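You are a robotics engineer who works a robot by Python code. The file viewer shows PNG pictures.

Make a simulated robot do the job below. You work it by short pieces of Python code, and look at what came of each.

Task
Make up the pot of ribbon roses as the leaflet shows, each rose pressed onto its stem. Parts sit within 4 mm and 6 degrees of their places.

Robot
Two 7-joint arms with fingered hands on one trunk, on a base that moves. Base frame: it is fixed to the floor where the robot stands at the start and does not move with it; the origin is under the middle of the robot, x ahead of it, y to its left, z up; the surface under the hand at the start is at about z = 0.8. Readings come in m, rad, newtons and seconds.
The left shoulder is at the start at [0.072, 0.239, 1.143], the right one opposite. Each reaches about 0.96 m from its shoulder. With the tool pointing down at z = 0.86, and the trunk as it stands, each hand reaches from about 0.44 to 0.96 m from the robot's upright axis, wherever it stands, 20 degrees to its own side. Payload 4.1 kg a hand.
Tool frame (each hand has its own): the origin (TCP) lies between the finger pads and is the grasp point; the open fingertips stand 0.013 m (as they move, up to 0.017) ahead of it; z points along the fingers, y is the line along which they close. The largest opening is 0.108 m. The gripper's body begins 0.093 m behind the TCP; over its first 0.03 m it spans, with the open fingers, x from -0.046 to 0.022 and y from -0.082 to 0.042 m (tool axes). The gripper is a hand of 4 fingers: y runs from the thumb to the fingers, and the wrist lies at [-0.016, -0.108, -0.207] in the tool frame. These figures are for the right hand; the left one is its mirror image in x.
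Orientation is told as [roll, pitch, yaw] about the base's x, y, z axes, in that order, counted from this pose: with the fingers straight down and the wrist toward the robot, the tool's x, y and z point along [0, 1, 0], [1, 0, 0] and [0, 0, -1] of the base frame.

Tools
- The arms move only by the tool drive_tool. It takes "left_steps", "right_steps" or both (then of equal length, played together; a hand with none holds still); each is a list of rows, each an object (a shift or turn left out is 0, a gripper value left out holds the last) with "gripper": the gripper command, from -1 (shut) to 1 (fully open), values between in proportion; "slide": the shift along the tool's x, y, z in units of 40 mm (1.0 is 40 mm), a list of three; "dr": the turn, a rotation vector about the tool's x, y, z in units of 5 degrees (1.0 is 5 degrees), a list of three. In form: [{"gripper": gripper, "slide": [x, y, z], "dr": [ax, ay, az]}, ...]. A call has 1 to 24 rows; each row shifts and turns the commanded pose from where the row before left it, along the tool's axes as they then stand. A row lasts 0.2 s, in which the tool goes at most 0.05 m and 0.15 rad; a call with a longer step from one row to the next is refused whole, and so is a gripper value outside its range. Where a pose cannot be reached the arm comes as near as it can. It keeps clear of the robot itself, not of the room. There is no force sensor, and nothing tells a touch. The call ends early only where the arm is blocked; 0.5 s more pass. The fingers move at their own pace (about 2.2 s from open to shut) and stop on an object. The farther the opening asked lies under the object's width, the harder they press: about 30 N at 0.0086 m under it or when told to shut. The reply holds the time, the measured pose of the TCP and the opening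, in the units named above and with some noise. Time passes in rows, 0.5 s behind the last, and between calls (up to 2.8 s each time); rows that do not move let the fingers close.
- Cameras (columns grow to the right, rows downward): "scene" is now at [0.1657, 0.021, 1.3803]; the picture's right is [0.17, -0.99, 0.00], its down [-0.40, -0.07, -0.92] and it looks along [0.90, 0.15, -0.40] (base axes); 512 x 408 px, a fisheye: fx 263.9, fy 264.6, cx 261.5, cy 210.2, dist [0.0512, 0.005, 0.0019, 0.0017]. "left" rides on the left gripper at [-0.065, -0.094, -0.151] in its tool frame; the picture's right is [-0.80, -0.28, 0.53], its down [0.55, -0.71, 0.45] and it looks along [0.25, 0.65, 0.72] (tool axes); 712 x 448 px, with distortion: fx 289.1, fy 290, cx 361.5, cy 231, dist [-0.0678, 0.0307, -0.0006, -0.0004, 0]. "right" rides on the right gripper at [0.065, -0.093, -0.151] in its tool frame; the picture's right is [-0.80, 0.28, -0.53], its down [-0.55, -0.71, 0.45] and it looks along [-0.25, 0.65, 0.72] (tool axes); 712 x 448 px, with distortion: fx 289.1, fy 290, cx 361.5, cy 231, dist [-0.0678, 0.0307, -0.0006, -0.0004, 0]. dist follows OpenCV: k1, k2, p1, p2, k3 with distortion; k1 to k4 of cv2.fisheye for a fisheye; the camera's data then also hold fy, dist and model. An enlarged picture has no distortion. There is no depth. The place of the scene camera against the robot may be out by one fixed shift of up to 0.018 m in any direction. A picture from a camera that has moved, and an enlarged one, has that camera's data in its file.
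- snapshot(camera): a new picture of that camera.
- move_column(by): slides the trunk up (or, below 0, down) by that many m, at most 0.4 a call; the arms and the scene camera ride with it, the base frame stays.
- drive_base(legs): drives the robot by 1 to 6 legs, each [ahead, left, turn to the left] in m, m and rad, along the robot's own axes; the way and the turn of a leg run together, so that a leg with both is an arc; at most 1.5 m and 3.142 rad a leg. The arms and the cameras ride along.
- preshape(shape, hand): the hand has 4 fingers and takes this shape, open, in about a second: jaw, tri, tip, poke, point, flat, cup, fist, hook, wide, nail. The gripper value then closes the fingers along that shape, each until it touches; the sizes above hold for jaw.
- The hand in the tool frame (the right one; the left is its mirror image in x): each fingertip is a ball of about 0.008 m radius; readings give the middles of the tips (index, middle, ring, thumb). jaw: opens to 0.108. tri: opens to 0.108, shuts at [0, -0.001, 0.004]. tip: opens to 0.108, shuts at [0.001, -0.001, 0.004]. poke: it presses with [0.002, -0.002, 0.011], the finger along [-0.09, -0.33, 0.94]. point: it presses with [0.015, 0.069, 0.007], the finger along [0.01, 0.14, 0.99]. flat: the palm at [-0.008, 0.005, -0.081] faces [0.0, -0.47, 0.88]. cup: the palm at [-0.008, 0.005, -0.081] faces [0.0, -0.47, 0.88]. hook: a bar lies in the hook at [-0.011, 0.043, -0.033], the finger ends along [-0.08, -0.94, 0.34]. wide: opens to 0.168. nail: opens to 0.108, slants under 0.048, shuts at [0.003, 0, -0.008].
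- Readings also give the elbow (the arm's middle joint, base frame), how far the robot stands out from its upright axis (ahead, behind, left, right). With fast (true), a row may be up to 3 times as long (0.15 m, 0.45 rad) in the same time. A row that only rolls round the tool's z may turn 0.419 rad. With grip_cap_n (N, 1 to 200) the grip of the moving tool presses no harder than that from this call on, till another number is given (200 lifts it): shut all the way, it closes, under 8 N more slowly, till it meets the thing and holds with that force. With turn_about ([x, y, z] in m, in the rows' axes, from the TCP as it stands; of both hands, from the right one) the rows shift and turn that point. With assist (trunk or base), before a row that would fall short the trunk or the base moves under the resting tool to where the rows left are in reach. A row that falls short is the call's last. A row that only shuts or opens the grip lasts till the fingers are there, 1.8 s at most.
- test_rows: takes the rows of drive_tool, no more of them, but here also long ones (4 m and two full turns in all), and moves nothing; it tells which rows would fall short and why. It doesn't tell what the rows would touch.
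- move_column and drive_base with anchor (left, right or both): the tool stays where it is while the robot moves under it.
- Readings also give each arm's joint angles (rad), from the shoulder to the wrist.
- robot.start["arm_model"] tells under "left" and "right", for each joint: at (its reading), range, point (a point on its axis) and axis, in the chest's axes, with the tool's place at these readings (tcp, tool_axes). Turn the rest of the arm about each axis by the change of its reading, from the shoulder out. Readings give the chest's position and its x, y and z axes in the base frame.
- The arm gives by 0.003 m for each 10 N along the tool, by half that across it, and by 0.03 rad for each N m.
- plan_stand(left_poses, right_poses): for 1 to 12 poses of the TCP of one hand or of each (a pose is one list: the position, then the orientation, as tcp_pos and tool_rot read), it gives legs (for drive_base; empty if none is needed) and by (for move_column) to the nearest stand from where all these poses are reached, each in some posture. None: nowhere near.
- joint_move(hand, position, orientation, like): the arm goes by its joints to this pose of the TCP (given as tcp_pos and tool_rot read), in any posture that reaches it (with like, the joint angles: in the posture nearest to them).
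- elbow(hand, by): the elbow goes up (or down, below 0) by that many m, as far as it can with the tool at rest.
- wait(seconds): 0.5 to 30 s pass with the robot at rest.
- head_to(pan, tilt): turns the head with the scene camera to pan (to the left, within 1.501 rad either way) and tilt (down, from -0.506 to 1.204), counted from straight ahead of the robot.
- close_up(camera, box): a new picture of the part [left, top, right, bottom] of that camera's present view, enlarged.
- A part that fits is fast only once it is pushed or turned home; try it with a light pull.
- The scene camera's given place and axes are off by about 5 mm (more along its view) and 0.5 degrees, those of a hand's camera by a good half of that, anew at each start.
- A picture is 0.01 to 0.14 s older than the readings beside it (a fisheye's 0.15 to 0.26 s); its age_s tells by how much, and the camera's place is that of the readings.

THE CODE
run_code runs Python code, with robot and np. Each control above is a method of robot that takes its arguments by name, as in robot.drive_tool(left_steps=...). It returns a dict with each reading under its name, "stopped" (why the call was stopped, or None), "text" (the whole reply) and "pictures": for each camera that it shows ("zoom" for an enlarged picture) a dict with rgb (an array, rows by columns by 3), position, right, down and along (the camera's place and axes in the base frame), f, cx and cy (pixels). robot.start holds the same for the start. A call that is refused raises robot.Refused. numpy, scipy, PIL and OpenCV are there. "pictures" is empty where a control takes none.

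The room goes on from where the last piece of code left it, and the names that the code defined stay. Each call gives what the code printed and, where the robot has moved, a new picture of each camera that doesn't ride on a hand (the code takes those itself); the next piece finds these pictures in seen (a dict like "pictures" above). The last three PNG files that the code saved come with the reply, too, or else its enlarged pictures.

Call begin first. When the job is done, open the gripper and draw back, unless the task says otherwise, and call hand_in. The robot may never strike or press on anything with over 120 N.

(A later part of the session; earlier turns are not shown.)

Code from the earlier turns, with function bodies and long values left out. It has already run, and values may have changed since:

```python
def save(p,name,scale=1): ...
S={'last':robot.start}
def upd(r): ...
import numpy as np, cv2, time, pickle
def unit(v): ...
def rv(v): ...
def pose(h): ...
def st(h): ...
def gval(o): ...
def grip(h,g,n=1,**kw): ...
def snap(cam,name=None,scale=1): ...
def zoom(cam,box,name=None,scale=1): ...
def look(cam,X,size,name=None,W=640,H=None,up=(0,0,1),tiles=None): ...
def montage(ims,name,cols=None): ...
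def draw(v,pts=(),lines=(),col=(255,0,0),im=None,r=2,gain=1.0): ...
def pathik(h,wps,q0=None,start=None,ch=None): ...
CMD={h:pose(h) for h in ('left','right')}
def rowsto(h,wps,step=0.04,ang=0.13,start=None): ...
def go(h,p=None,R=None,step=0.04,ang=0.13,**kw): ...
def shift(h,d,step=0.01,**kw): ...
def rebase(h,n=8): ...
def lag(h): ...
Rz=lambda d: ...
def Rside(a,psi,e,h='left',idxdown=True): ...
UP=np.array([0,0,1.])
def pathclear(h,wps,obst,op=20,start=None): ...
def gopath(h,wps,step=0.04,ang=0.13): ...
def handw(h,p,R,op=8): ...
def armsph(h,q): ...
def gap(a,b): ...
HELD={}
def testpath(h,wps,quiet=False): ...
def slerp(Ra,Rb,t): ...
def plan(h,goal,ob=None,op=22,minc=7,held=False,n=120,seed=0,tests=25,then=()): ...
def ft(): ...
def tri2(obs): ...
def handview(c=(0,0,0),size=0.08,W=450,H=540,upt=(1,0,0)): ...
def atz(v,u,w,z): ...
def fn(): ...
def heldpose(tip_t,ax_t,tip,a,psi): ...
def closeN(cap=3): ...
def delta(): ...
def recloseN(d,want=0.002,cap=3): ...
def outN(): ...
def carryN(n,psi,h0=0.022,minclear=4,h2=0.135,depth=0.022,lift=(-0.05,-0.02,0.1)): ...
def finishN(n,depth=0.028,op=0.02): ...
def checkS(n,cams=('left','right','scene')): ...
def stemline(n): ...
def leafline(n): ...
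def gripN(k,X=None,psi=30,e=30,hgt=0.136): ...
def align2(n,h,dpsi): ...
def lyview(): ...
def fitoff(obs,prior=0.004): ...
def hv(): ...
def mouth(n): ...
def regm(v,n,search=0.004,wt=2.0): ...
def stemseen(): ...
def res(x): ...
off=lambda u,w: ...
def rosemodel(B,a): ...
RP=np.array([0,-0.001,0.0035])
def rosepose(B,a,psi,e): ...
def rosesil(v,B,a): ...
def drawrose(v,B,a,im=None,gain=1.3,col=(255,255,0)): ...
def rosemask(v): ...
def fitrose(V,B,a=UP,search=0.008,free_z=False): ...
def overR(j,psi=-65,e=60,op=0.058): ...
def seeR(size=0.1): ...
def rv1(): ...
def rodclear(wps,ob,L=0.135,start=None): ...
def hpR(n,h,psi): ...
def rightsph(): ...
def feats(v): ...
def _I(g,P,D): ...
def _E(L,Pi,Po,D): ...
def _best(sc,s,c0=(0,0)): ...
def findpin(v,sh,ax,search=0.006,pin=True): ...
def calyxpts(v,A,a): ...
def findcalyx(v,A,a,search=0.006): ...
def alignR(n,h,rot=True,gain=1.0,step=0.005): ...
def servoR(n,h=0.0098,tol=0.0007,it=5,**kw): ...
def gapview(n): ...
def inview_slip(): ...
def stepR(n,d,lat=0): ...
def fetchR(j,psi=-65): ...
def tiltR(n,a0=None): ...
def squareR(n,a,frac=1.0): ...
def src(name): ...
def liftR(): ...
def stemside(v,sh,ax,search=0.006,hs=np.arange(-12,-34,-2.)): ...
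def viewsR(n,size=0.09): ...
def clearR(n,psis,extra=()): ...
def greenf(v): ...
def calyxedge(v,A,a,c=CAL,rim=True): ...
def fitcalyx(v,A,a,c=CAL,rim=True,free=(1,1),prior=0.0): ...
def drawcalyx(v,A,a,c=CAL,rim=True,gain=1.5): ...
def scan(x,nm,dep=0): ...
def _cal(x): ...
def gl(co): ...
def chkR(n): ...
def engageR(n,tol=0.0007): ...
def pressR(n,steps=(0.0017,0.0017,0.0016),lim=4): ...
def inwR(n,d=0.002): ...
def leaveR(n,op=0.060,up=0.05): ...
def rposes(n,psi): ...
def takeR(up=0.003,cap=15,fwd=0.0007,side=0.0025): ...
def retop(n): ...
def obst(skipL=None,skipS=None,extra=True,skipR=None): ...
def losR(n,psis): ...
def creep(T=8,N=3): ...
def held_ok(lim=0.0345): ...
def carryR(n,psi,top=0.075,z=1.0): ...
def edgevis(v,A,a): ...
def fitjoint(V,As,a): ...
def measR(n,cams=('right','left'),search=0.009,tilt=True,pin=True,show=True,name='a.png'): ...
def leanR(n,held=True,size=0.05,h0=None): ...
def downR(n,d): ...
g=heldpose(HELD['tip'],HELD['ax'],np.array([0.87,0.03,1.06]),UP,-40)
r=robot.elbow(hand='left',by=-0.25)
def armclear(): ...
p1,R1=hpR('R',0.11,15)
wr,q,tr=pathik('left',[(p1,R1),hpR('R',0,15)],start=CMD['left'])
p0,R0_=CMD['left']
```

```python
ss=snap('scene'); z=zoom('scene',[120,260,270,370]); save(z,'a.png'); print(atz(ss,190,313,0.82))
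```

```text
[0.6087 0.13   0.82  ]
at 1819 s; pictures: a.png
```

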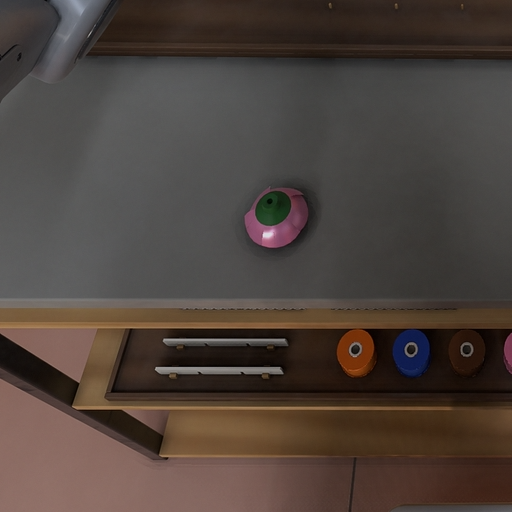

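```python
TR=[atz(ss,*u,0.818) for u in ((118,256),(288,261),(283,178),(149,178))]; print(np.round(TR,3)); print('edge',atz(ss,190,336,0.80))
Cd=np.array([0.609,0.13,0.815])
def Rt(psi,th,roll=0):
    # th>0: camera side down, fingers heading psi; th<0: ring side down, fingers heading psi+180
    return Rz(psi)@rv(np.array([1,0,0])*np.radians(roll))@Rz(-0)@Rside(UP,0,90-th)
def floorgap(p,R,op,z): H=handw('left',p,R,op); return ((H[:,2]-H[:,3]).min()-z)*1e3
print('pick')
for th in (40,-40):
    for psi in range(-90,121,30):
        R=Rt(psi,th); p=Cd-R@RP; 
        rows=rowsto('left',[(p+UP*0.1,R),(p,R)],0.1,0.3); tx=robot.test_rows(left_steps=rows)['text']
        print(th,psi,'floor %.0f'%floorgap(p,R,56,0.80),'obst %.0f'%(gap(handw('left',p,R,56),obst())*1e3),tx[:150].replace('\n',' '))
```

```text
[[ 0.763  0.378  0.818]
 [ 0.762 -0.109  0.818]
 [ 1.108 -0.114  0.818]
 [ 1.116  0.387  0.818]]
edge [0.5581 0.1275 0.8   ]
pick
40 -90 floor 1 obst 286 every row is in reach left fingertips at the last pose, as now bent (base frame): [[0.534, 0.313, 0.807], [0.539, 0.299, 0.819], [0.542, 0.329, 0.879]
40 -60 floor 1 obst 279 every row is in reach left fingertips at the last pose, as now bent (base frame): [[0.533, 0.308, 0.807], [0.544, 0.299, 0.819], [0.531, 0.327, 0.879]
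40 -30 floor 1 obst 260 every row is in reach left fingertips at the last pose, as now bent (base frame): [[0.534, 0.303, 0.807], [0.549, 0.301, 0.819], [0.524, 0.319, 0.879]
40 0 floor 1 obst 241 every row is in reach left fingertips at the last pose, as now bent (base frame): [[0.538, 0.3, 0.807], [0.551, 0.305, 0.819], [0.521, 0.308, 0.879], 
40 30 floor 1 obst 225 left hand would fall short: row 3, 4, 5 (row 3: joint 4 at its end (1 is at the shoulder); short by 0.021 m and 0.052 rad; another posture of the arm 
40 60 floor 1 obst 205 left hand would fall short: row 4, 5, 6 (row 4: joint 4, 7 at its end (1 is at the shoulder); short by 0.057 m and 0.227 rad; another posture of the a
40 90 floor 1 obst 154 left hand would fall short: row 4, 5, 6, 7, 8 (row 4: joint 6, 7 at its end (1 is at the shoulder); short by 0.026 m and 0.14 rad; another posture of 
40 120 floor 1 obst 86 left hand would fall short: row 6, 7, 8, 9, 10 (row 6: the arm would meet the robot's body; short by 0.028 m and 0.192 rad; another posture of the arm
-40 -90 floor 1 obst 85 every row is in reach left fingertips at the last pose, as now bent (base frame): [[0.533, 0.314, 0.819], [0.539, 0.3, 0.806], [0.566, 0.252, 0.844], 
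-40 -60 floor 1 obst 156 every row is in reach left fingertips at the last pose, as now bent (base frame): [[0.532, 0.309, 0.818], [0.544, 0.299, 0.806], [0.591, 0.271, 0.844]
-40 -30 floor 1 obst 185 every row is in reach left fingertips at the last pose, as now bent (base frame): [[0.534, 0.303, 0.818], [0.548, 0.301, 0.806], [0.603, 0.301, 0.845]
-40 0 floor 1 obst 238 every row is in reach left fingertips at the last pose, as now bent (base frame): [[0.537, 0.3, 0.818], [0.551, 0.305, 0.806], [0.599, 0.333, 0.845], 
-40 30 floor 1 obst 256 every row is in reach left fingertips at the last pose, as now bent (base frame): [[0.542, 0.299, 0.819], [0.551, 0.31, 0.806], [0.579, 0.358, 0.845],
-40 60 floor 1 obst 276 every row is in reach left fingertips at the last pose, as now bent (base frame): [[0.547, 0.3, 0.818], [0.549, 0.314, 0.806], [0.55, 0.37, 0.845], [0
-40 90 floor 1 obst 294 every row is in reach left fingertips at the last pose, as now bent (base frame): [[0.551, 0.304, 0.819], [0.546, 0.318, 0.806], [0.518, 0.365, 0.845]
-40 120 floor 1 obst 277 left hand would fall short: row 7, 8, 9, 10 (row 7: joint 4, 7 at its end (1 is at the shoulder); short by 0.039 m and 0.297 rad; another posture of t
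at 1819 s; pictures: scene
```

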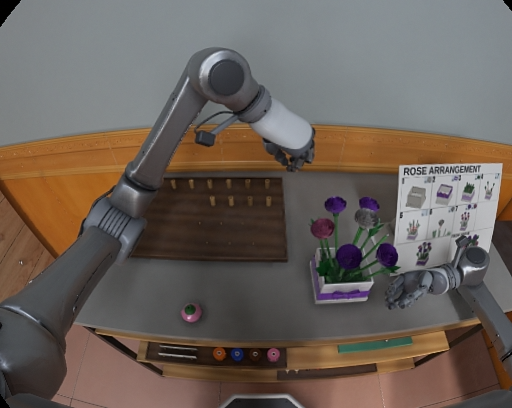

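```python
Rg=Rt(80,-38); pg=Cd-Rg@RP
grip('left',gval(0.058),n=2)
w=plan('left',(pg+UP*0.08,Rg),np.r_[obst(),rightsph()],op=58,minc=25,then=[(pg,Rg)]); gopath('left',w,step=0.03,ang=0.12); rebase('left',2); st('left'); print(S['last']['left_elbow'])
Bd=np.array([0.609,0.13,0.841]); ad=-UP
VD=[look(cm,Cd+UP*0.005,0.09,W=600,H=600) for cm in ('left','scene')]
montage([drawrose(v,Bd,ad) for v in VD],'a.png')
```

```text
plan 1 [76]
left p [0.6101 0.1314 0.8946] rpy [-37.82  -0.06  -9.97] open 0.0574 q [-0.028, -0.155, 0.602, 2.334, -2.286, 1.953, 3.016] t 1824.2
[0.2502, 0.245, 0.8275]
at 1824 s; pictures: scene, a.png
```

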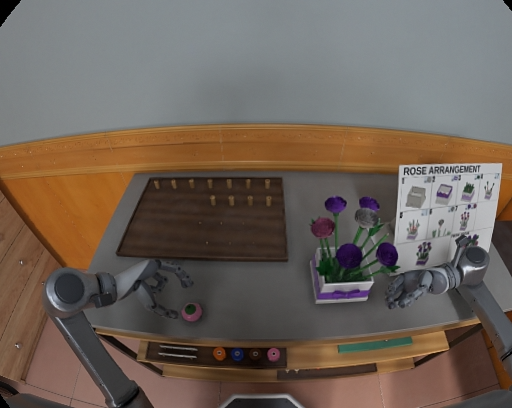

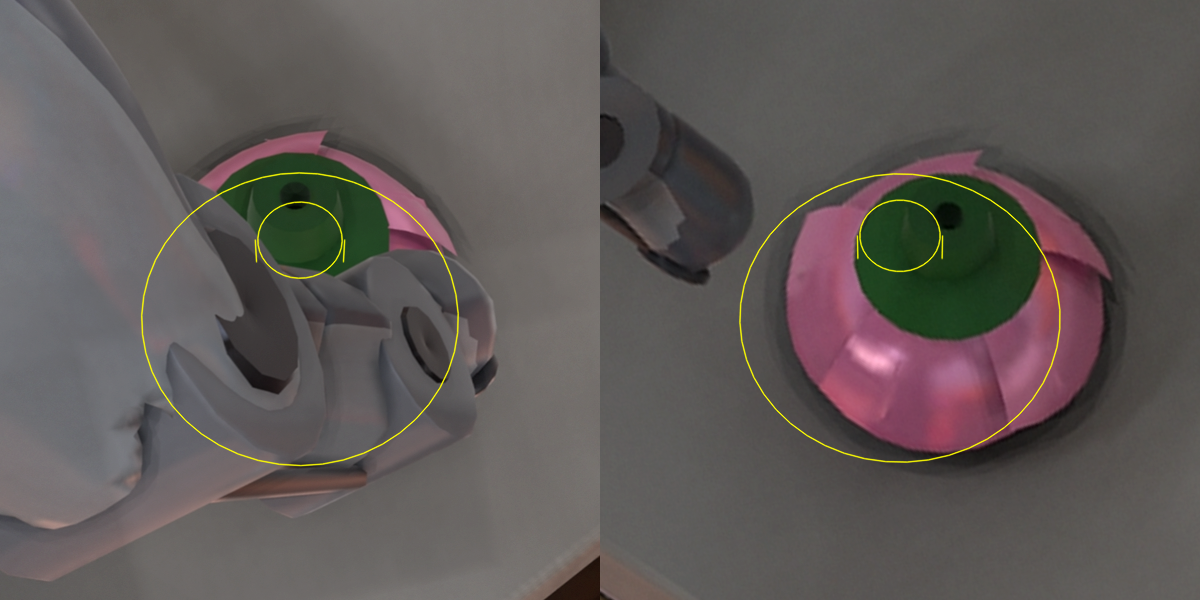

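```python
X,e=tri2([(VD[0],295,195),(VD[1],348,215)]); print(X,e, atz(VD[0],295,195,0.841),atz(VD[1],348,215,0.841))
Bd=X.copy(); Cd=np.r_[X[:2],0.815]
Rg=Rt(68,-38); pg=Cd-Rg@RP
gopath('left',[(pg+UP*0.05-Rg[:,2]*np.array([1,1,0])*0.05,Rg)],step=0.015,ang=0.08); rebase('left',2); st('left')
VD+=[look(cm,Cd+UP*0.005,0.09,W=600,H=600) for cm in ('left','right')]
montage([drawrose(v,Bd,ad) for v in VD[1:]],'a.png')
```

```text
[0.6154 0.1261 0.8408] [0.4, 0.4] [0.6148 0.1263 0.841 ] [0.6158 0.1261 0.841 ]
left p [0.63   0.1583 0.8689] rpy [-38.1    0.29 -22.17] open 0.0574 q [0.0, 0.082, 0.482, 2.091, -2.11, 1.871, 2.964] t 1825.2
at 1825 s; pictures: scene, a.png
```

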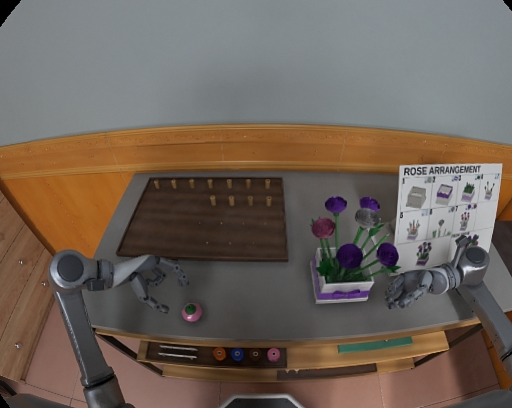

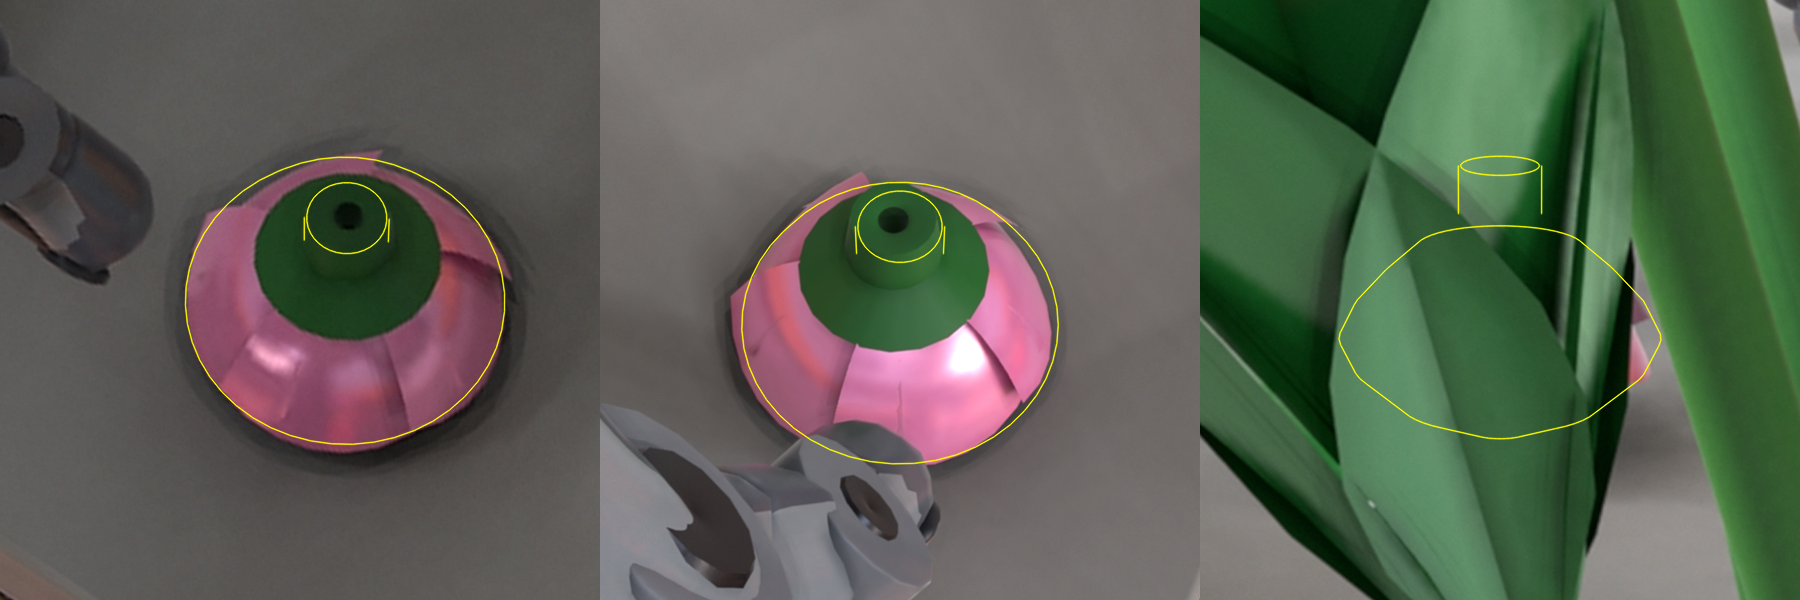

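```python
Bd=atz(VD[2],293,220,0.841); print(Bd); Cd=np.r_[Bd[:2],0.8155]
pg=Cd-Rg@RP-Rg[:,1]*0.0022
print([round(gap(handw('left',pg+UP*h,Rg,58),rosemodel(Bd,ad))*1e3,1) for h in (0,0.005,0.012,0.02,0.035,0.05)],floorgap(pg,Rg,58,0.8))
gopath('left',[(pg+UP*0.05,Rg)],step=0.012); rebase('left',2); go('left',pg+UP*0.012,Rg,step=0.008); rebase('left',3); go('left',pg,Rg,step=0.004); print(lag('left')); st('left')
p,R=pose('left'); print([(p+R@np.array(x)/1000-Cd).round(4) for x in ft()])
montage([drawrose(look(cm,Cd+UP*0.005,0.11,W=600,H=600),Bd,ad) for cm in ('left','scene')],'a.png')
```

```text
[0.6165 0.1258 0.841 ]
[np.float64(4.8), np.float64(4.3), np.float64(5.4), np.float64(9.1), np.float64(19.8), np.float64(28.4)] 1.5650413452656942
[-1.1 -0.7  0.6]
left p [0.6151 0.1276 0.8189] rpy [-37.93   0.   -22.12] open 0.0574 q [-0.15, 0.141, 0.286, 2.051, -2.098, 1.613, 2.929] t 1828.5
[array([ 0.029 , -0.0211,  0.0051]), array([ 0.0347, -0.0073, -0.0051]), array([-0.036 ,  0.0165, -0.0019])]
at 1829 s; pictures: scene, a.png
```

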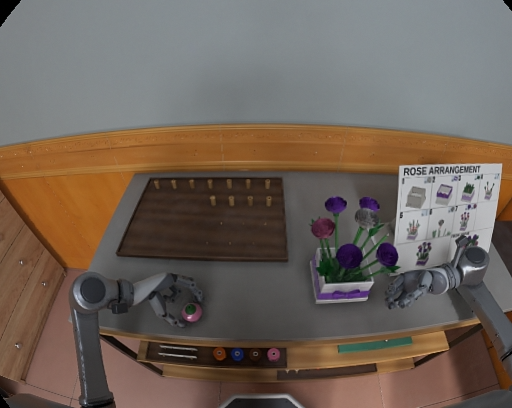

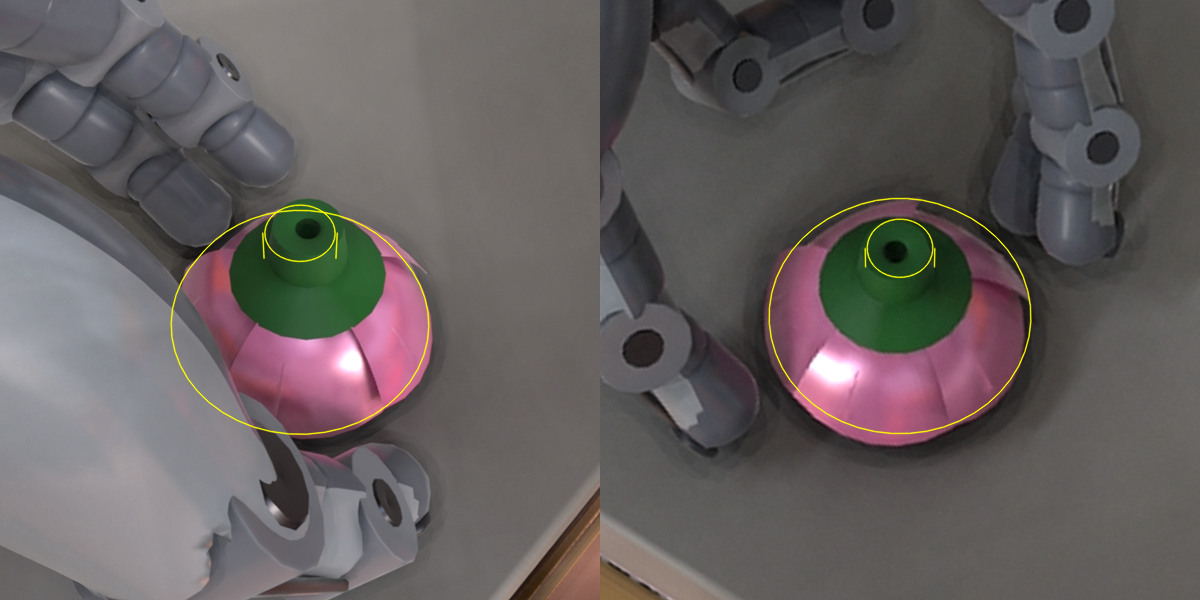

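```python
fw=unit(np.r_[Rg[:2,2],0]); shift('left',fw*0.0012,step=0.002); Bd=Bd+fw*0.0015
r=grip('left',-1,n=3,grip_cap_n=3); o1=r['left_opening']; r=grip('left',-1,n=3,grip_cap_n=5); print(o1,r['left_opening'],ft())
p,R=pose('left'); HELD.update(tip=R.T@(Bd-p),ax=R.T@ad); print(HELD['tip'],HELD['ax'])
def hv(): return draw(handview((0,0,0.0),0.1,W=480,H=480,upt=(-1,0,0))[0],[],gain=1.3)
ims=[hv()]; shift('left',[0,0,0.005],step=0.0025); ims.append(hv()); print(S['last']['left_opening'],ft())
montage(ims+[draw(look('scene',Cd,0.11,W=480,H=480),[],gain=1.3)],'a.png')
```

```text
0.039 0.0385 [[-9.0, 23.5, 3.8], [8.6, 27.1, 4.0], [3.3, -30.1, 3.0]]
[-0.0156  0.0009 -0.0151] [ 0.6186 -0.006   0.7857]
0.0377 [[-10.2, 23.8, 5.2], [8.6, 27.1, 4.0], [3.3, -30.1, 3.0]]
at 1833 s; pictures: scene, a.png
```

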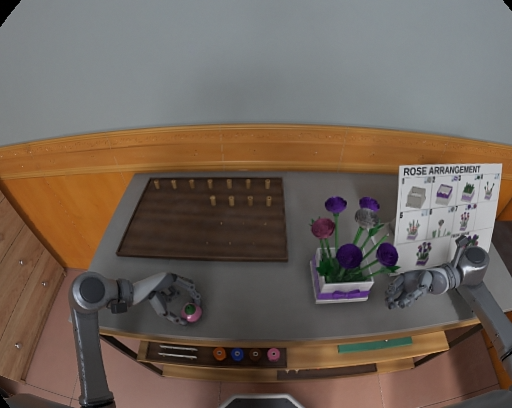

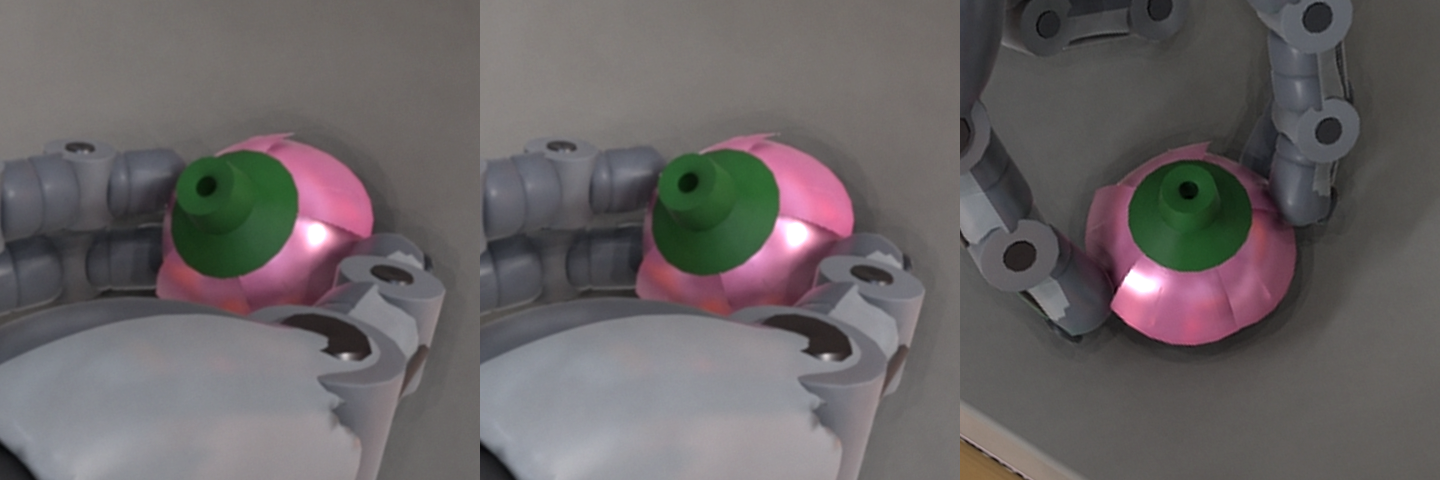

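```python
def hok(lim=0.034): held_ok(lim)
gopath('left',[(CMD['left'][0]+[0.075,0,0.002],Rg)],step=0.01); hok(); ims=[hv()]
ct=HELD['tip']+HELD['ax']*0.027
def traygap(p,R,op):
    H=handw('left',p,R,op); z=np.where((H[:,0]-H[:,3]<0.775)|(H[:,1]+H[:,3]>0.37),0.821,0.8085); g=H[:,2]-H[:,3]-z; return round(g.min()*1e3,1),np.round((R.T@(H[g.argmin(),:3]-p))*1e3)
for th,roll,zc in ((62,8,0.026),(66,10,0.028),(70,12,0.03),(74,14,0.032)):
    R=Rt(20,th,roll); p=np.array([0.93,0.24,0.8085+zc])-R@ct; a=R@HELD['ax']
    print(th,roll,'tilt %.0f'%np.degrees(np.arccos(a[2])),a.round(2),traygap(p,R,38),traygap(p,R,56),round(gap(handw('left',p,R,56),obst())*1e3))
montage(ims,'a.png')
```

```text
open 36.9; 62 8 tilt 80 [0.93 0.32 0.18] (np.float64(6.5), array([-9., 27.,  4.])) (np.float64(5.2), array([-9., 36.,  4.])) 74
66 10 tilt 76 [0.92 0.3  0.24] (np.float64(7.2), array([-9., 27.,  4.])) (np.float64(5.6), array([-9., 36.,  4.])) 74
70 12 tilt 72 [0.91 0.27 0.31] (np.float64(1.6), array([ -70., -100., -160.])) (np.float64(1.6), array([ -70., -100., -160.])) 74
74 14 tilt 68 [0.9  0.24 0.37] (np.float64(-5.0), array([ -70., -100., -160.])) (np.float64(-5.0), array([ -70., -100., -160.])) 75
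at 1835 s; pictures: scene, a.png
```

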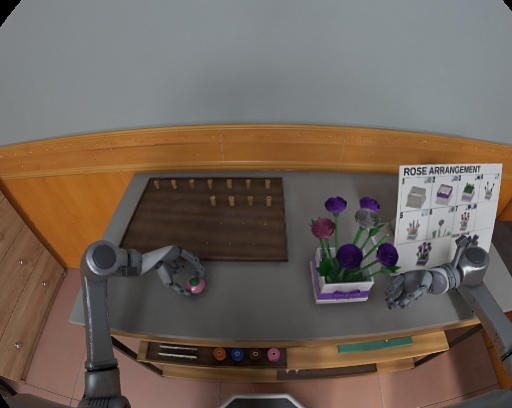

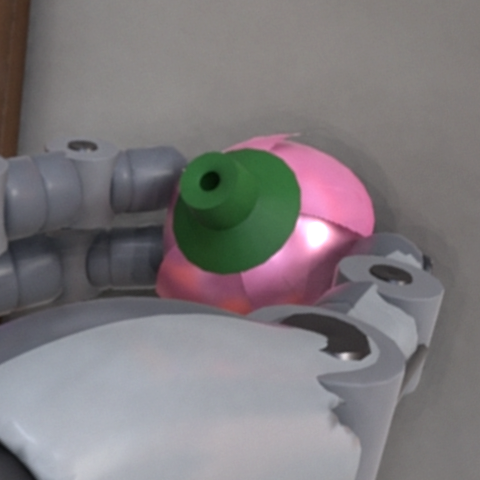

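```python
def traygap(p,R,op):
    H=handw('left',p,R,op); x,r=H[:,0],H[:,3]; g1=H[:,2]-r-np.where(x>0.763,0.8085,0.80); g2=np.hypot(x-0.766,np.maximum(H[:,2]-0.821,0))-r-0.004; g=np.minimum(g1,g2); return round(g.min()*1e3,1),np.round((R.T@(H[g.argmin(),:3]-p))*1e3).tolist()
p0=np.array([0.86,0.235,0.85])
for psi in (30,45,60):
  for th,roll,zc in ((68,9,0.027),):
    R=Rt(psi,th,roll); p=np.array([0.87,0.24,0.8085+zc])-R@ct; a=R@HELD['ax']; ah=unit(np.r_[a[:2],0]); al=unit(ah*0.8+UP*0.6); Bl=np.array([0.87,0.24,0.813])-ah*0.03
    Rm=Rt(psi,0); w=[(CMD['left'][0]+UP*0.03,Rg),(p0,Rg),(p0+UP*0.0,Rm),(p+UP*0.015,R),(p,R)]
    g=rosepose(Bl,al,np.degrees(np.arctan2(ah[1],ah[0])),60)
    print(psi,'tilt %.0f'%np.degrees(np.arccos(a[2])),a.round(2),traygap(p,R,56),testpath('left',w),testpath('left',w+[(p+UP*0.06,R),(g[0]+UP*0.05,g[1]),g]))
```

```text
30 tilt 74 [0.85 0.45 0.28] (np.float64(5.0), [-9.0, 36.0, 4.0]) True True
left hand would fall short: row 11, 12 (row 11: joint 5, 7 at its end (1 is at the shoulder); short by 0.001 m and 0.314 rad; another posture of the arm reaches the last pose; with assist the robot looks for a place from which the rows are in reach)
left finge
left hand would fall short: row 11, 12, 13, 14 (row 11: joint 5, 7 at its end (1 is at the shoulder); short by 0.001 m and 0.314 rad; another posture of the arm reaches the last pose; with assist the robot looks for a place from which the rows are in reach)
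le
45 tilt 74 [0.71 0.65 0.28] (np.float64(5.0), [-9.0, 36.0, 4.0]) False False
left hand would fall short: row 10, 11, 12 (row 10: joint 5, 7 at its end (1 is at the shoulder); short by 0.001 m and 0.209 rad; another posture of the arm reaches the last pose; with assist the robot looks for a place from which the rows are in reach)
left f
left hand would fall short: row 10, 11, 12, 13, 14 (row 10: joint 5, 7 at its end (1 is at the shoulder); short by 0.001 m and 0.209 rad; another posture of the arm reaches the last pose; with assist the robot looks for a place from which the rows are in reach
60 tilt 74 [0.51 0.81 0.28] (np.float64(5.0), [-9.0, 36.0, 4.0]) False False
at 1835 s; pictures: scene
```

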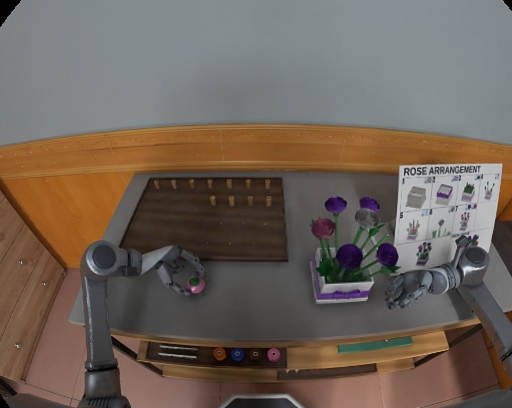

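```python
def armtable():
    A=armsph('left',np.array(S['last']['left_joint angles'])); d=np.hypot(np.maximum(0.555-A[:,0],0),np.maximum(A[:,2]-0.82,0))-A[:,3]; print('arm-table %.0f'%(d.min()*1e3),S['last']['left_joint angles'])
gopath('left',[(CMD['left'][0]+UP*0.025,Rg),(p0,Rg)],step=0.012); hok(); ims=[hv()]; armtable()
gopath('left',[(p0,Rt(30,0))],step=0.012,ang=0.08); hok(0.033); ims.append(hv()); armtable()
montage(ims,'a.png')
```

```text
open 38.0; arm-table 44 [0.452, 0.377, 0.375, 1.248, -2.08, 1.585, 2.768]
open 37.9; arm-table 59 [0.49, 0.485, 0.126, 1.398, -2.143, 1.604, 2.157]
at 1843 s; pictures: scene, a.png
```

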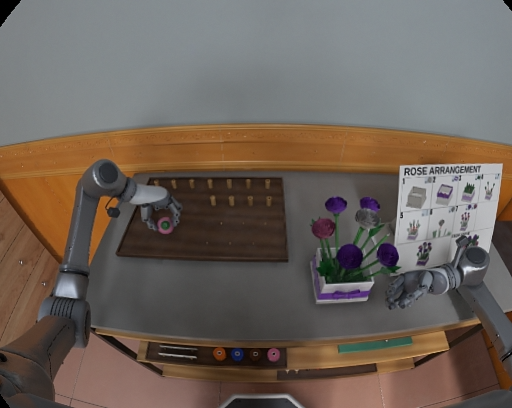

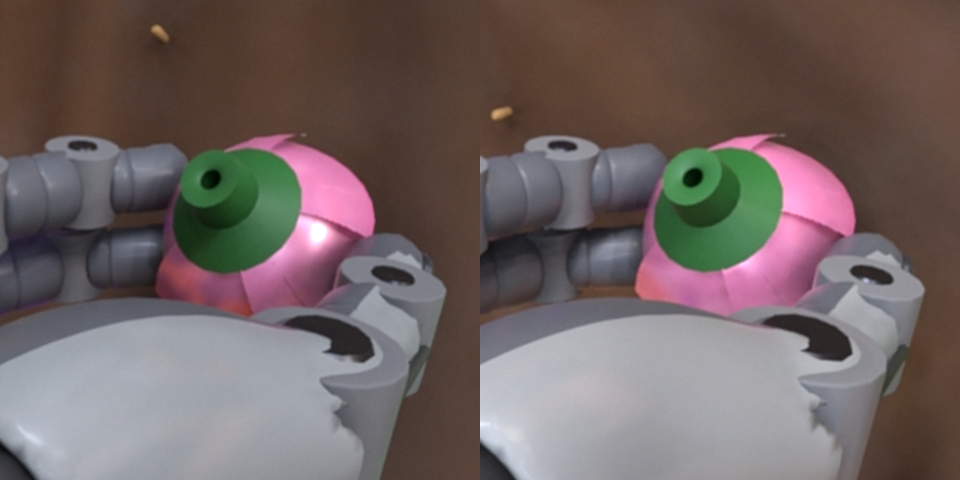

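```python
def armgap(q):
    A=armsph('left',np.array(q)); d=np.hypot(np.maximum(0.555-A[:,0],0),np.maximum(A[:,2]-np.where(A[:,0]>0.7,0.82,0.80),0))-A[:,3]; return round(d.min()*1e3),A[d.argmin()].round(3)
Rr=Rt(30,68,9); pr=np.array([0.87,0.24,0.8085+0.027])-Rr@ct
wr,q,tr=pathik('left',[(pr+UP*0.015,Rr),(pr,Rr)],start=CMD['left']); print(wr,[armgap(x[2])[0] for x in tr],armgap(q),S['last']['left_elbow'])
pa,Ra=CMD['left']
for i in (1,2,3):
    gopath('left',[(pa+(pr+UP*0.015-pa)*i/3,slerp(Ra,Rr,i/3))],step=0.012,ang=0.08); hok(0.033); g=armgap(S['last']['left_joint angles']); print(g,S['last']['left_joint angles'])
    if g[0]<35: break
rebase('left',1); montage([hv(),draw(look('scene',pr,0.25,W=480,H=480),[],gain=1.3)],'a.png')
```

```text
9.633646797897332e-05 [76, 76, 81, 83, 84, 83, 78, 63, 60, 54] (54, array([0.708, 0.219, 0.924, 0.05 ])) [0.3771, 0.5029, 0.9319]
open 38.7; (80, array([0.464, 0.372, 0.914, 0.065])) [0.363, 0.501, 0.054, 1.688, -2.33, 1.4, 2.101]
open 37.7; (83, array([0.499, 0.336, 0.929, 0.057])) [0.229, 0.485, -0.012, 1.887, -2.574, 1.155, 2.0]
open 37.7; (69, array([0.517, 0.287, 0.918, 0.055])) [0.089, 0.442, -0.08, 1.97, -2.868, 0.82, 1.894]
at 1847 s; pictures: scene, a.png
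```

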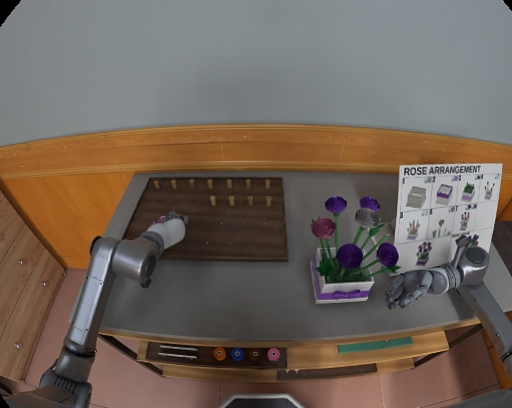

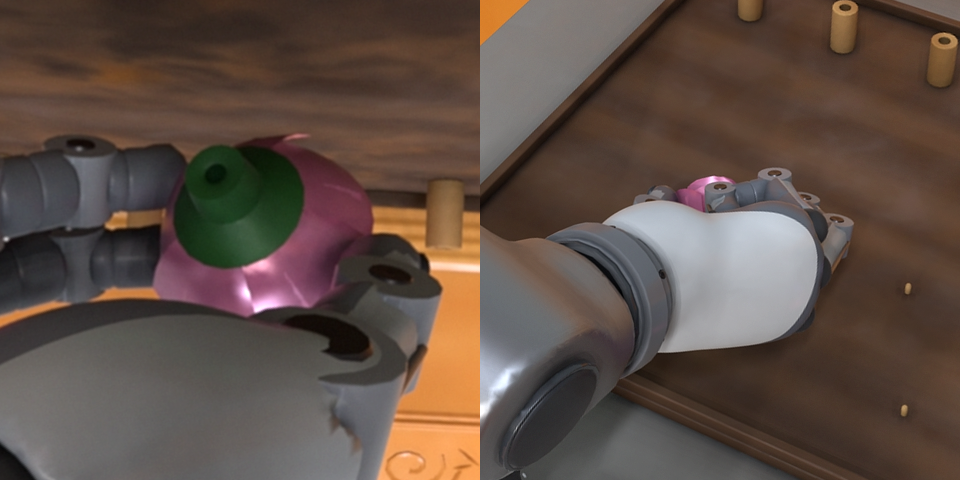

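```python
print(traygap(pr-UP*0.002,Rr,58)); gopath('left',[(pr-UP*0.002,Rr)],step=0.005); print(lag('left')); ims=[hv()]
grip('left',gval(0.046),n=3); ims.append(hv()); grip('left',gval(0.064),n=3); ims.append(hv())
montage(ims,'a.png')
```

```text
(np.float64(2.8), [-9.0, 37.0, 4.0])
[-1.6  0.7  0.6]
at 1851 s; pictures: scene, a.png
```

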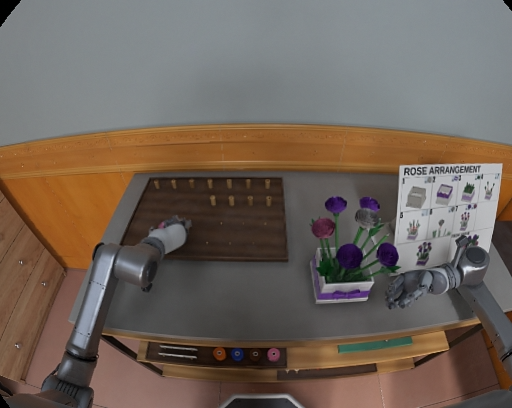

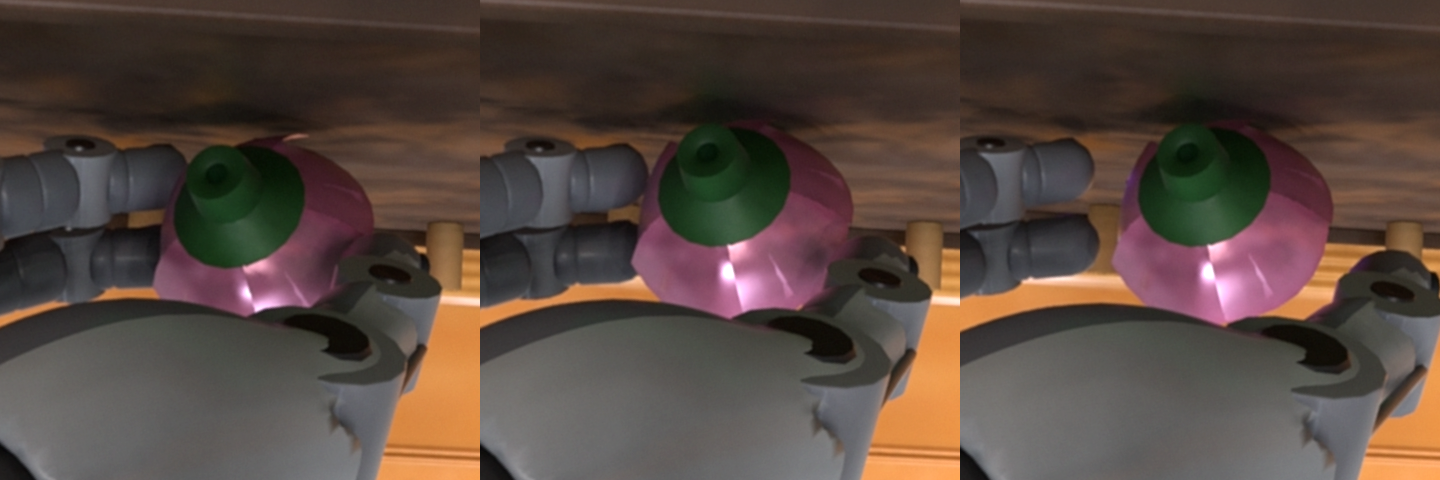

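```python
cL=pr+Rr@ct; a=Rr@HELD['ax']; ah=unit(np.r_[a[:2],0]); ap=unit(ah*0.8+UP*0.6); Bp=np.r_[cL[:2],0.813]-ah*0.0216
v0_=look('left',Bp+ap*0.02,0.08,W=480,H=480,up=ap)
gopath('left',[(pr+UP*0.06,Rr)],step=0.012)
v1_=look('left',Bp+ap*0.02,0.08,W=480,H=480,up=ap)
psiL=np.degrees(np.arctan2(ah[1],ah[0])); pg,Rg=rosepose(Bp,ap,psiL,60)
gopath('left',[(pg+UP*0.03+ap*0.03,Rg)],step=0.015,ang=0.1); rebase('left',2); print(armgap(S['last']['left_joint angles']),S['last']['left_joint angles'])
VP=[v0_,v1_]+[look(cm,Bp+ap*0.02,0.08,W=480,H=480,up=ap) for cm in ('left','scene')]
montage([drawrose(v,Bp,ap,gain=1.4) for v in VP],'a.png')
```

```text
(147, array([0.6  , 0.342, 1.012, 0.065])) [0.794, 0.485, 0.229, 0.796, -2.135, 1.847, 2.068]
at 1856 s; pictures: scene, a.png
```

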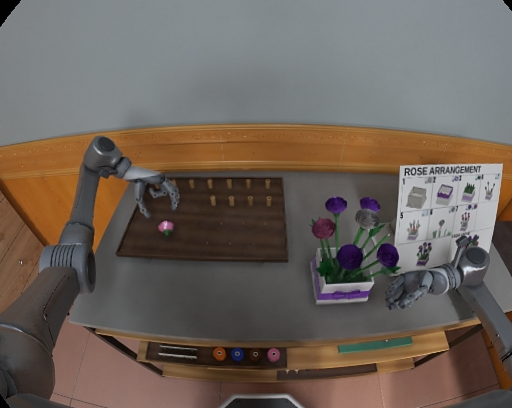

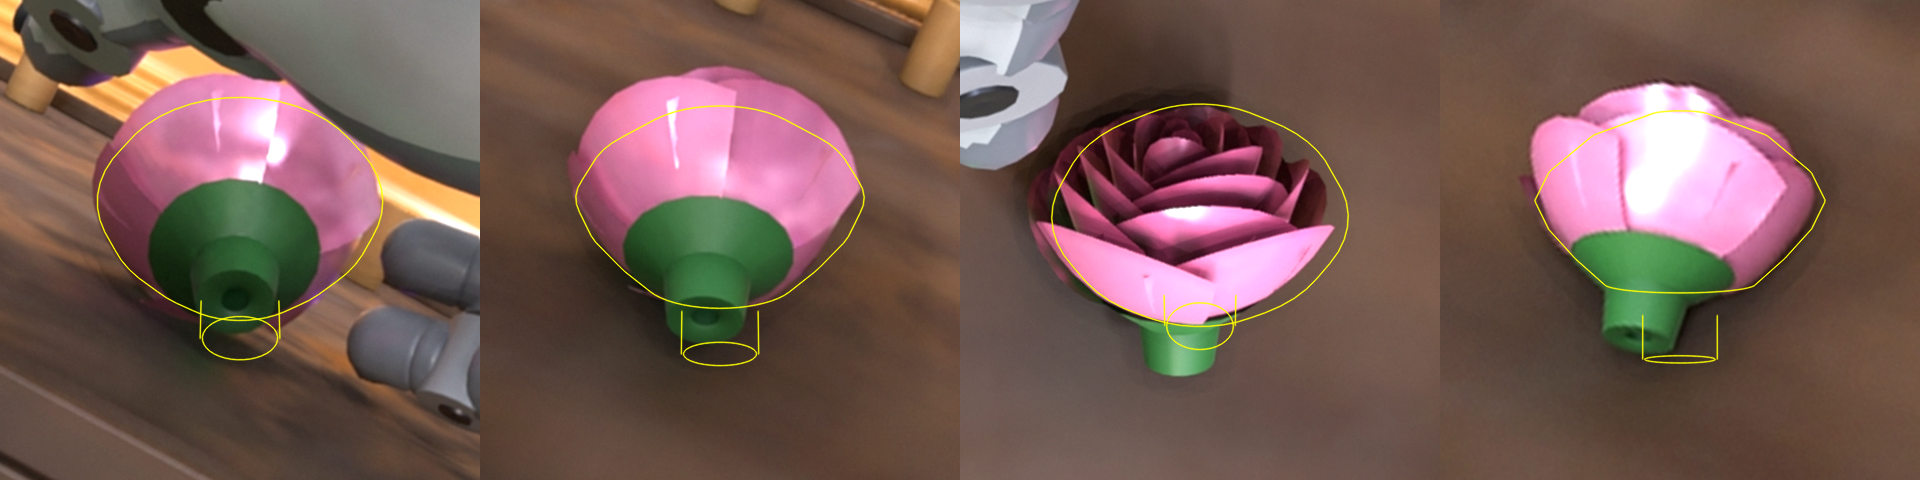

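```python
Bp,e=tri2([(VP[0],236,297),(VP[1],224,317),(VP[2],221,365),(VP[3],192,334)]); print(Bp,e)
Cc,e=tri2([(VP[0],235,247),(VP[1],228,254),(VP[3],213,263)]); Tp,e2=tri2([(VP[0],237,200),(VP[1],234,192),(VP[2],219,222),(VP[3],228,188)]); print(Cc,e,Tp,e2,np.linalg.norm(Tp-Bp)); ap=unit(Tp-Bp); print(ap,np.degrees(np.arccos(ap[2])))
As,a2,q=fitjoint(VP,[Bp]*4,ap); print(a2,np.degrees(np.arccos(a2[2])),q)
montage([drawrose(v,Bp,ap,im=drawcalyx(v,A,a2)) for v,A in zip(VP,As)],'a.png')
```

```text
[0.8446 0.2349 0.8206] [1.8, 0.7, 1.2, 1.4]
[0.8582 0.238  0.8248] [0.8, 0.1, 0.7] [0.8682 0.2419 0.8307] [1.0, 0.6, 2.2, 1.3] 0.02662134463483539
[0.8865 0.2651 0.3793] 67.70692318137091
[0.8923 0.2775 0.3561] 69.14074328757019 [np.float32(0.3155158), np.float32(0.5722143), np.float32(0.97126913), np.float32(0.8278783)]
at 1856 s; pictures: a.png
```

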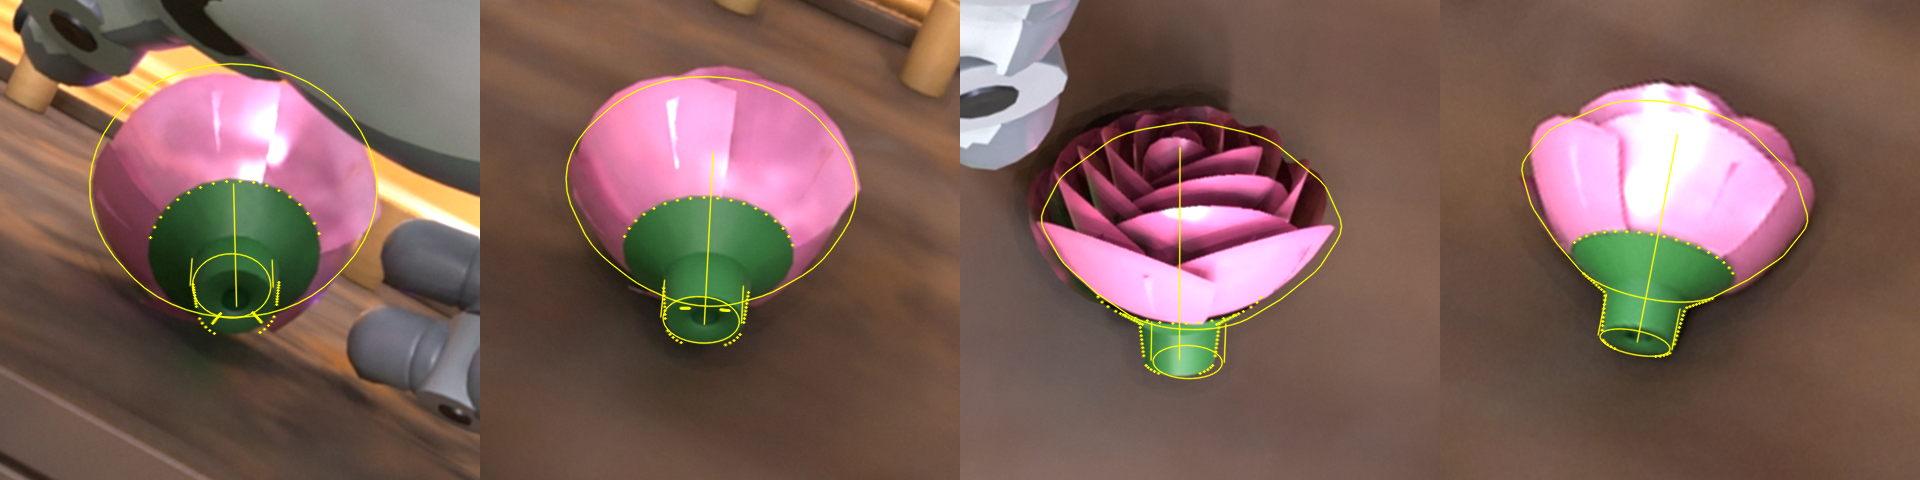

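```python
ap=a2.copy(); v=VP[2]; Bp=Bp+(As[2]-Bp)*0.8; print(Bp)
psiL=np.degrees(np.arctan2(ap[1],ap[0]))
for e in (60,55):
  for dp in (0,8):
    pg,Rg=rosepose(Bp,ap,psiL+dp,e); pg=pg+ap*0.003-Rg[:,1]*0.0022
    print(e,dp,traygap(pg,Rg,58),testpath('left',[(pg+UP*0.04,Rg),(pg,Rg)]))
losR('R',(-55,-45,-35,5,15)); clearR('R',(-55,-50,-45,-40,10,15,20))
```

```text
[0.8447 0.2359 0.8202]
left hand would fall short: row 3 (row 3: joint 3 at its end (1 is at the shoulder); short by 0.021 m and 0.0 rad; another posture of the arm reaches the last pose; with assist the robot looks for a place from which the rows are in reach)
left fingertips at th
60 0 (np.float64(7.8), [9.0, 37.0, 4.0]) False
60 8 (np.float64(3.2), [9.0, 37.0, 4.0]) True
55 0 (np.float64(8.4), [9.0, 37.0, 4.0]) True
55 8 (np.float64(3.8), [9.0, 37.0, 4.0]) True
-55 az -89 el 60 occl [4, 10, 15] True
-45 az -74 el 59 occl [7, 13, 17] True
-35 az -59 el 58 occl [13, 17, 21] True
5 az -12 el 47 occl [11, 18, 23] True
15 az -3 el 43 occl [13, 20, 25] True
R () -55:[19, 13, 25] -50:[18, 14, 25] -45:[16, 15, 26] -40:[14, 13, 26] 10:[17, 11, 18] 15:[20, 13, 19] 20:[21, 16, 21]X
at 1856 s; pictures: scene
```

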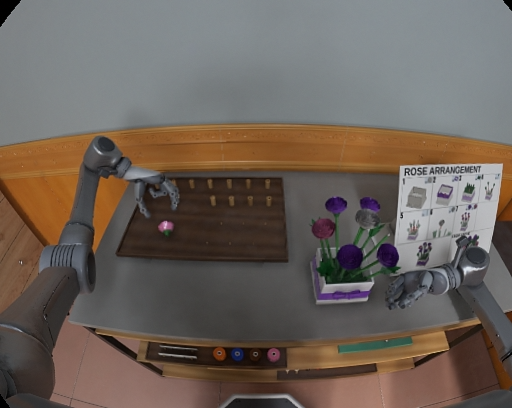

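```python
grip('left',gval(0.058),n=2)
pg,Rg=rosepose(Bp,ap,psiL+3,56); pg=pg+ap*0.003-Rg[:,1]*0.0022
print([round(gap(handw('left',pg+UP*h,Rg,58),rosemodel(Bp,ap))*1e3,1) for h in (0,0.005,0.012,0.02,0.035)])
gopath('left',[(pg+UP*0.035,Rg)],step=0.012,ang=0.08); rebase('left',1); go('left',pg+UP*0.012,Rg,step=0.008); rebase('left',3); go('left',pg,Rg,step=0.004); print(lag('left'),S['last']['left_joint angles'])
p,R=pose('left'); print([((p+R@np.array(x)/1000-Bp)@ap*1e3).round(1) for x in ft()],R.T@(Bp+ap*0.027-p))
montage([rv1(),drawrose(look('left',Bp+ap*0.02,0.08,W=480,H=480,up=ap),Bp,ap),drawrose(look('scene',Bp+ap*0.02,0.1,W=480,H=480,up=ap),Bp,ap)],'a.png')
```

```text
[np.float64(4.1), np.float64(4.9), np.float64(5.8), np.float64(8.0), np.float64(15.9)]
[-0.6  1.3 -0.2] [0.96, 0.485, 0.133, 0.307, -2.197, 1.868, 1.84]
[np.float64(22.8), np.float64(33.4), np.float64(30.6)] [-0.0009  0.0026  0.0044]
at 1861 s; pictures: scene, a.png
```

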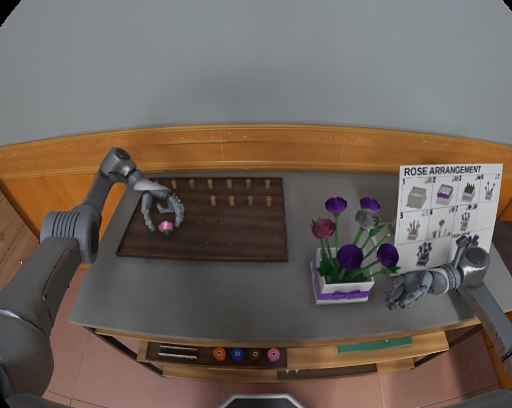

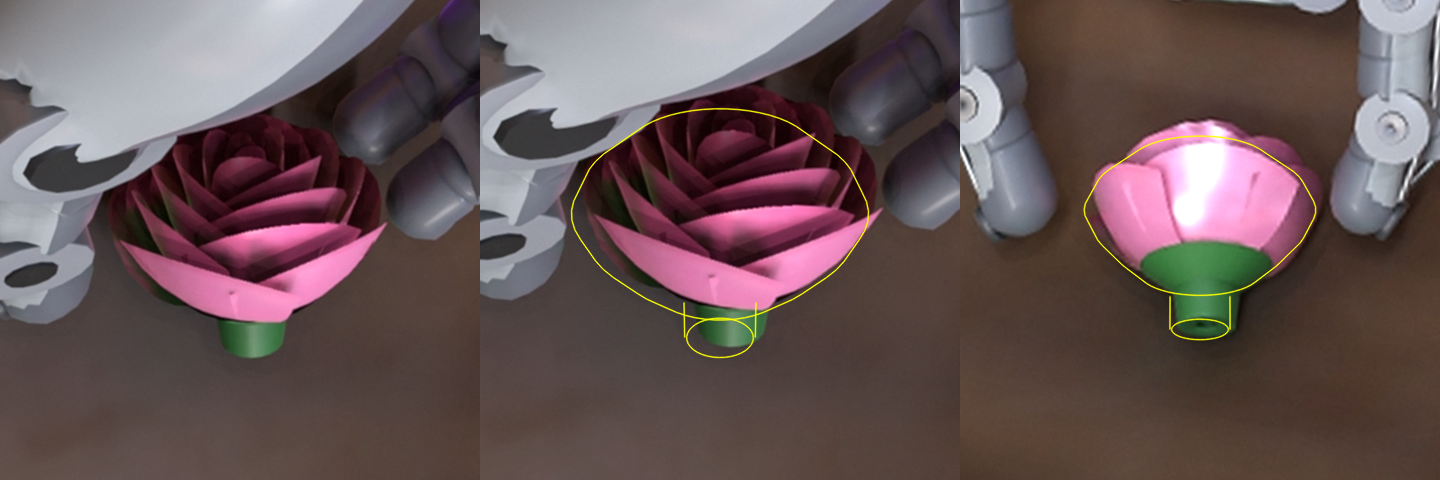

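```python
shift('left',Rg[:,1]*0.0013+ap*0.0007,step=0.002); i0=rv1(); Bp=Bp+Rg[:,1]*0.002
r=grip('left',-1,n=3,grip_cap_n=3); o1=r['left_opening']; r=grip('left',-1,n=2,grip_cap_n=4); print(o1,r['left_opening'],ft())
p,R=pose('left'); HELD.update(kind='R',j=0,B=Bp,tip=R.T@(Bp-p),ax=R.T@ap); i1=rv1(); print(HELD['tip'],HELD['ax'])
i2=draw(look('scene',Bp+ap*0.02,0.1,W=480,H=480,up=ap),[],gain=1.1)
shift('left',[0,0,0.02],step=0.006); hok(); montage([i0,i1,i2,rv1()],'a.png')
```

```text
0.0402 0.0405 [[-9.2, 24.5, 3.3], [9.1, 27.1, 3.4], [3.2, -30.9, 2.7]]
[-0.0148  0.0012  0.0274] [ 0.5623  0.0021 -0.8269]
open 40.4;
at 1865 s; pictures: scene, a.png
```

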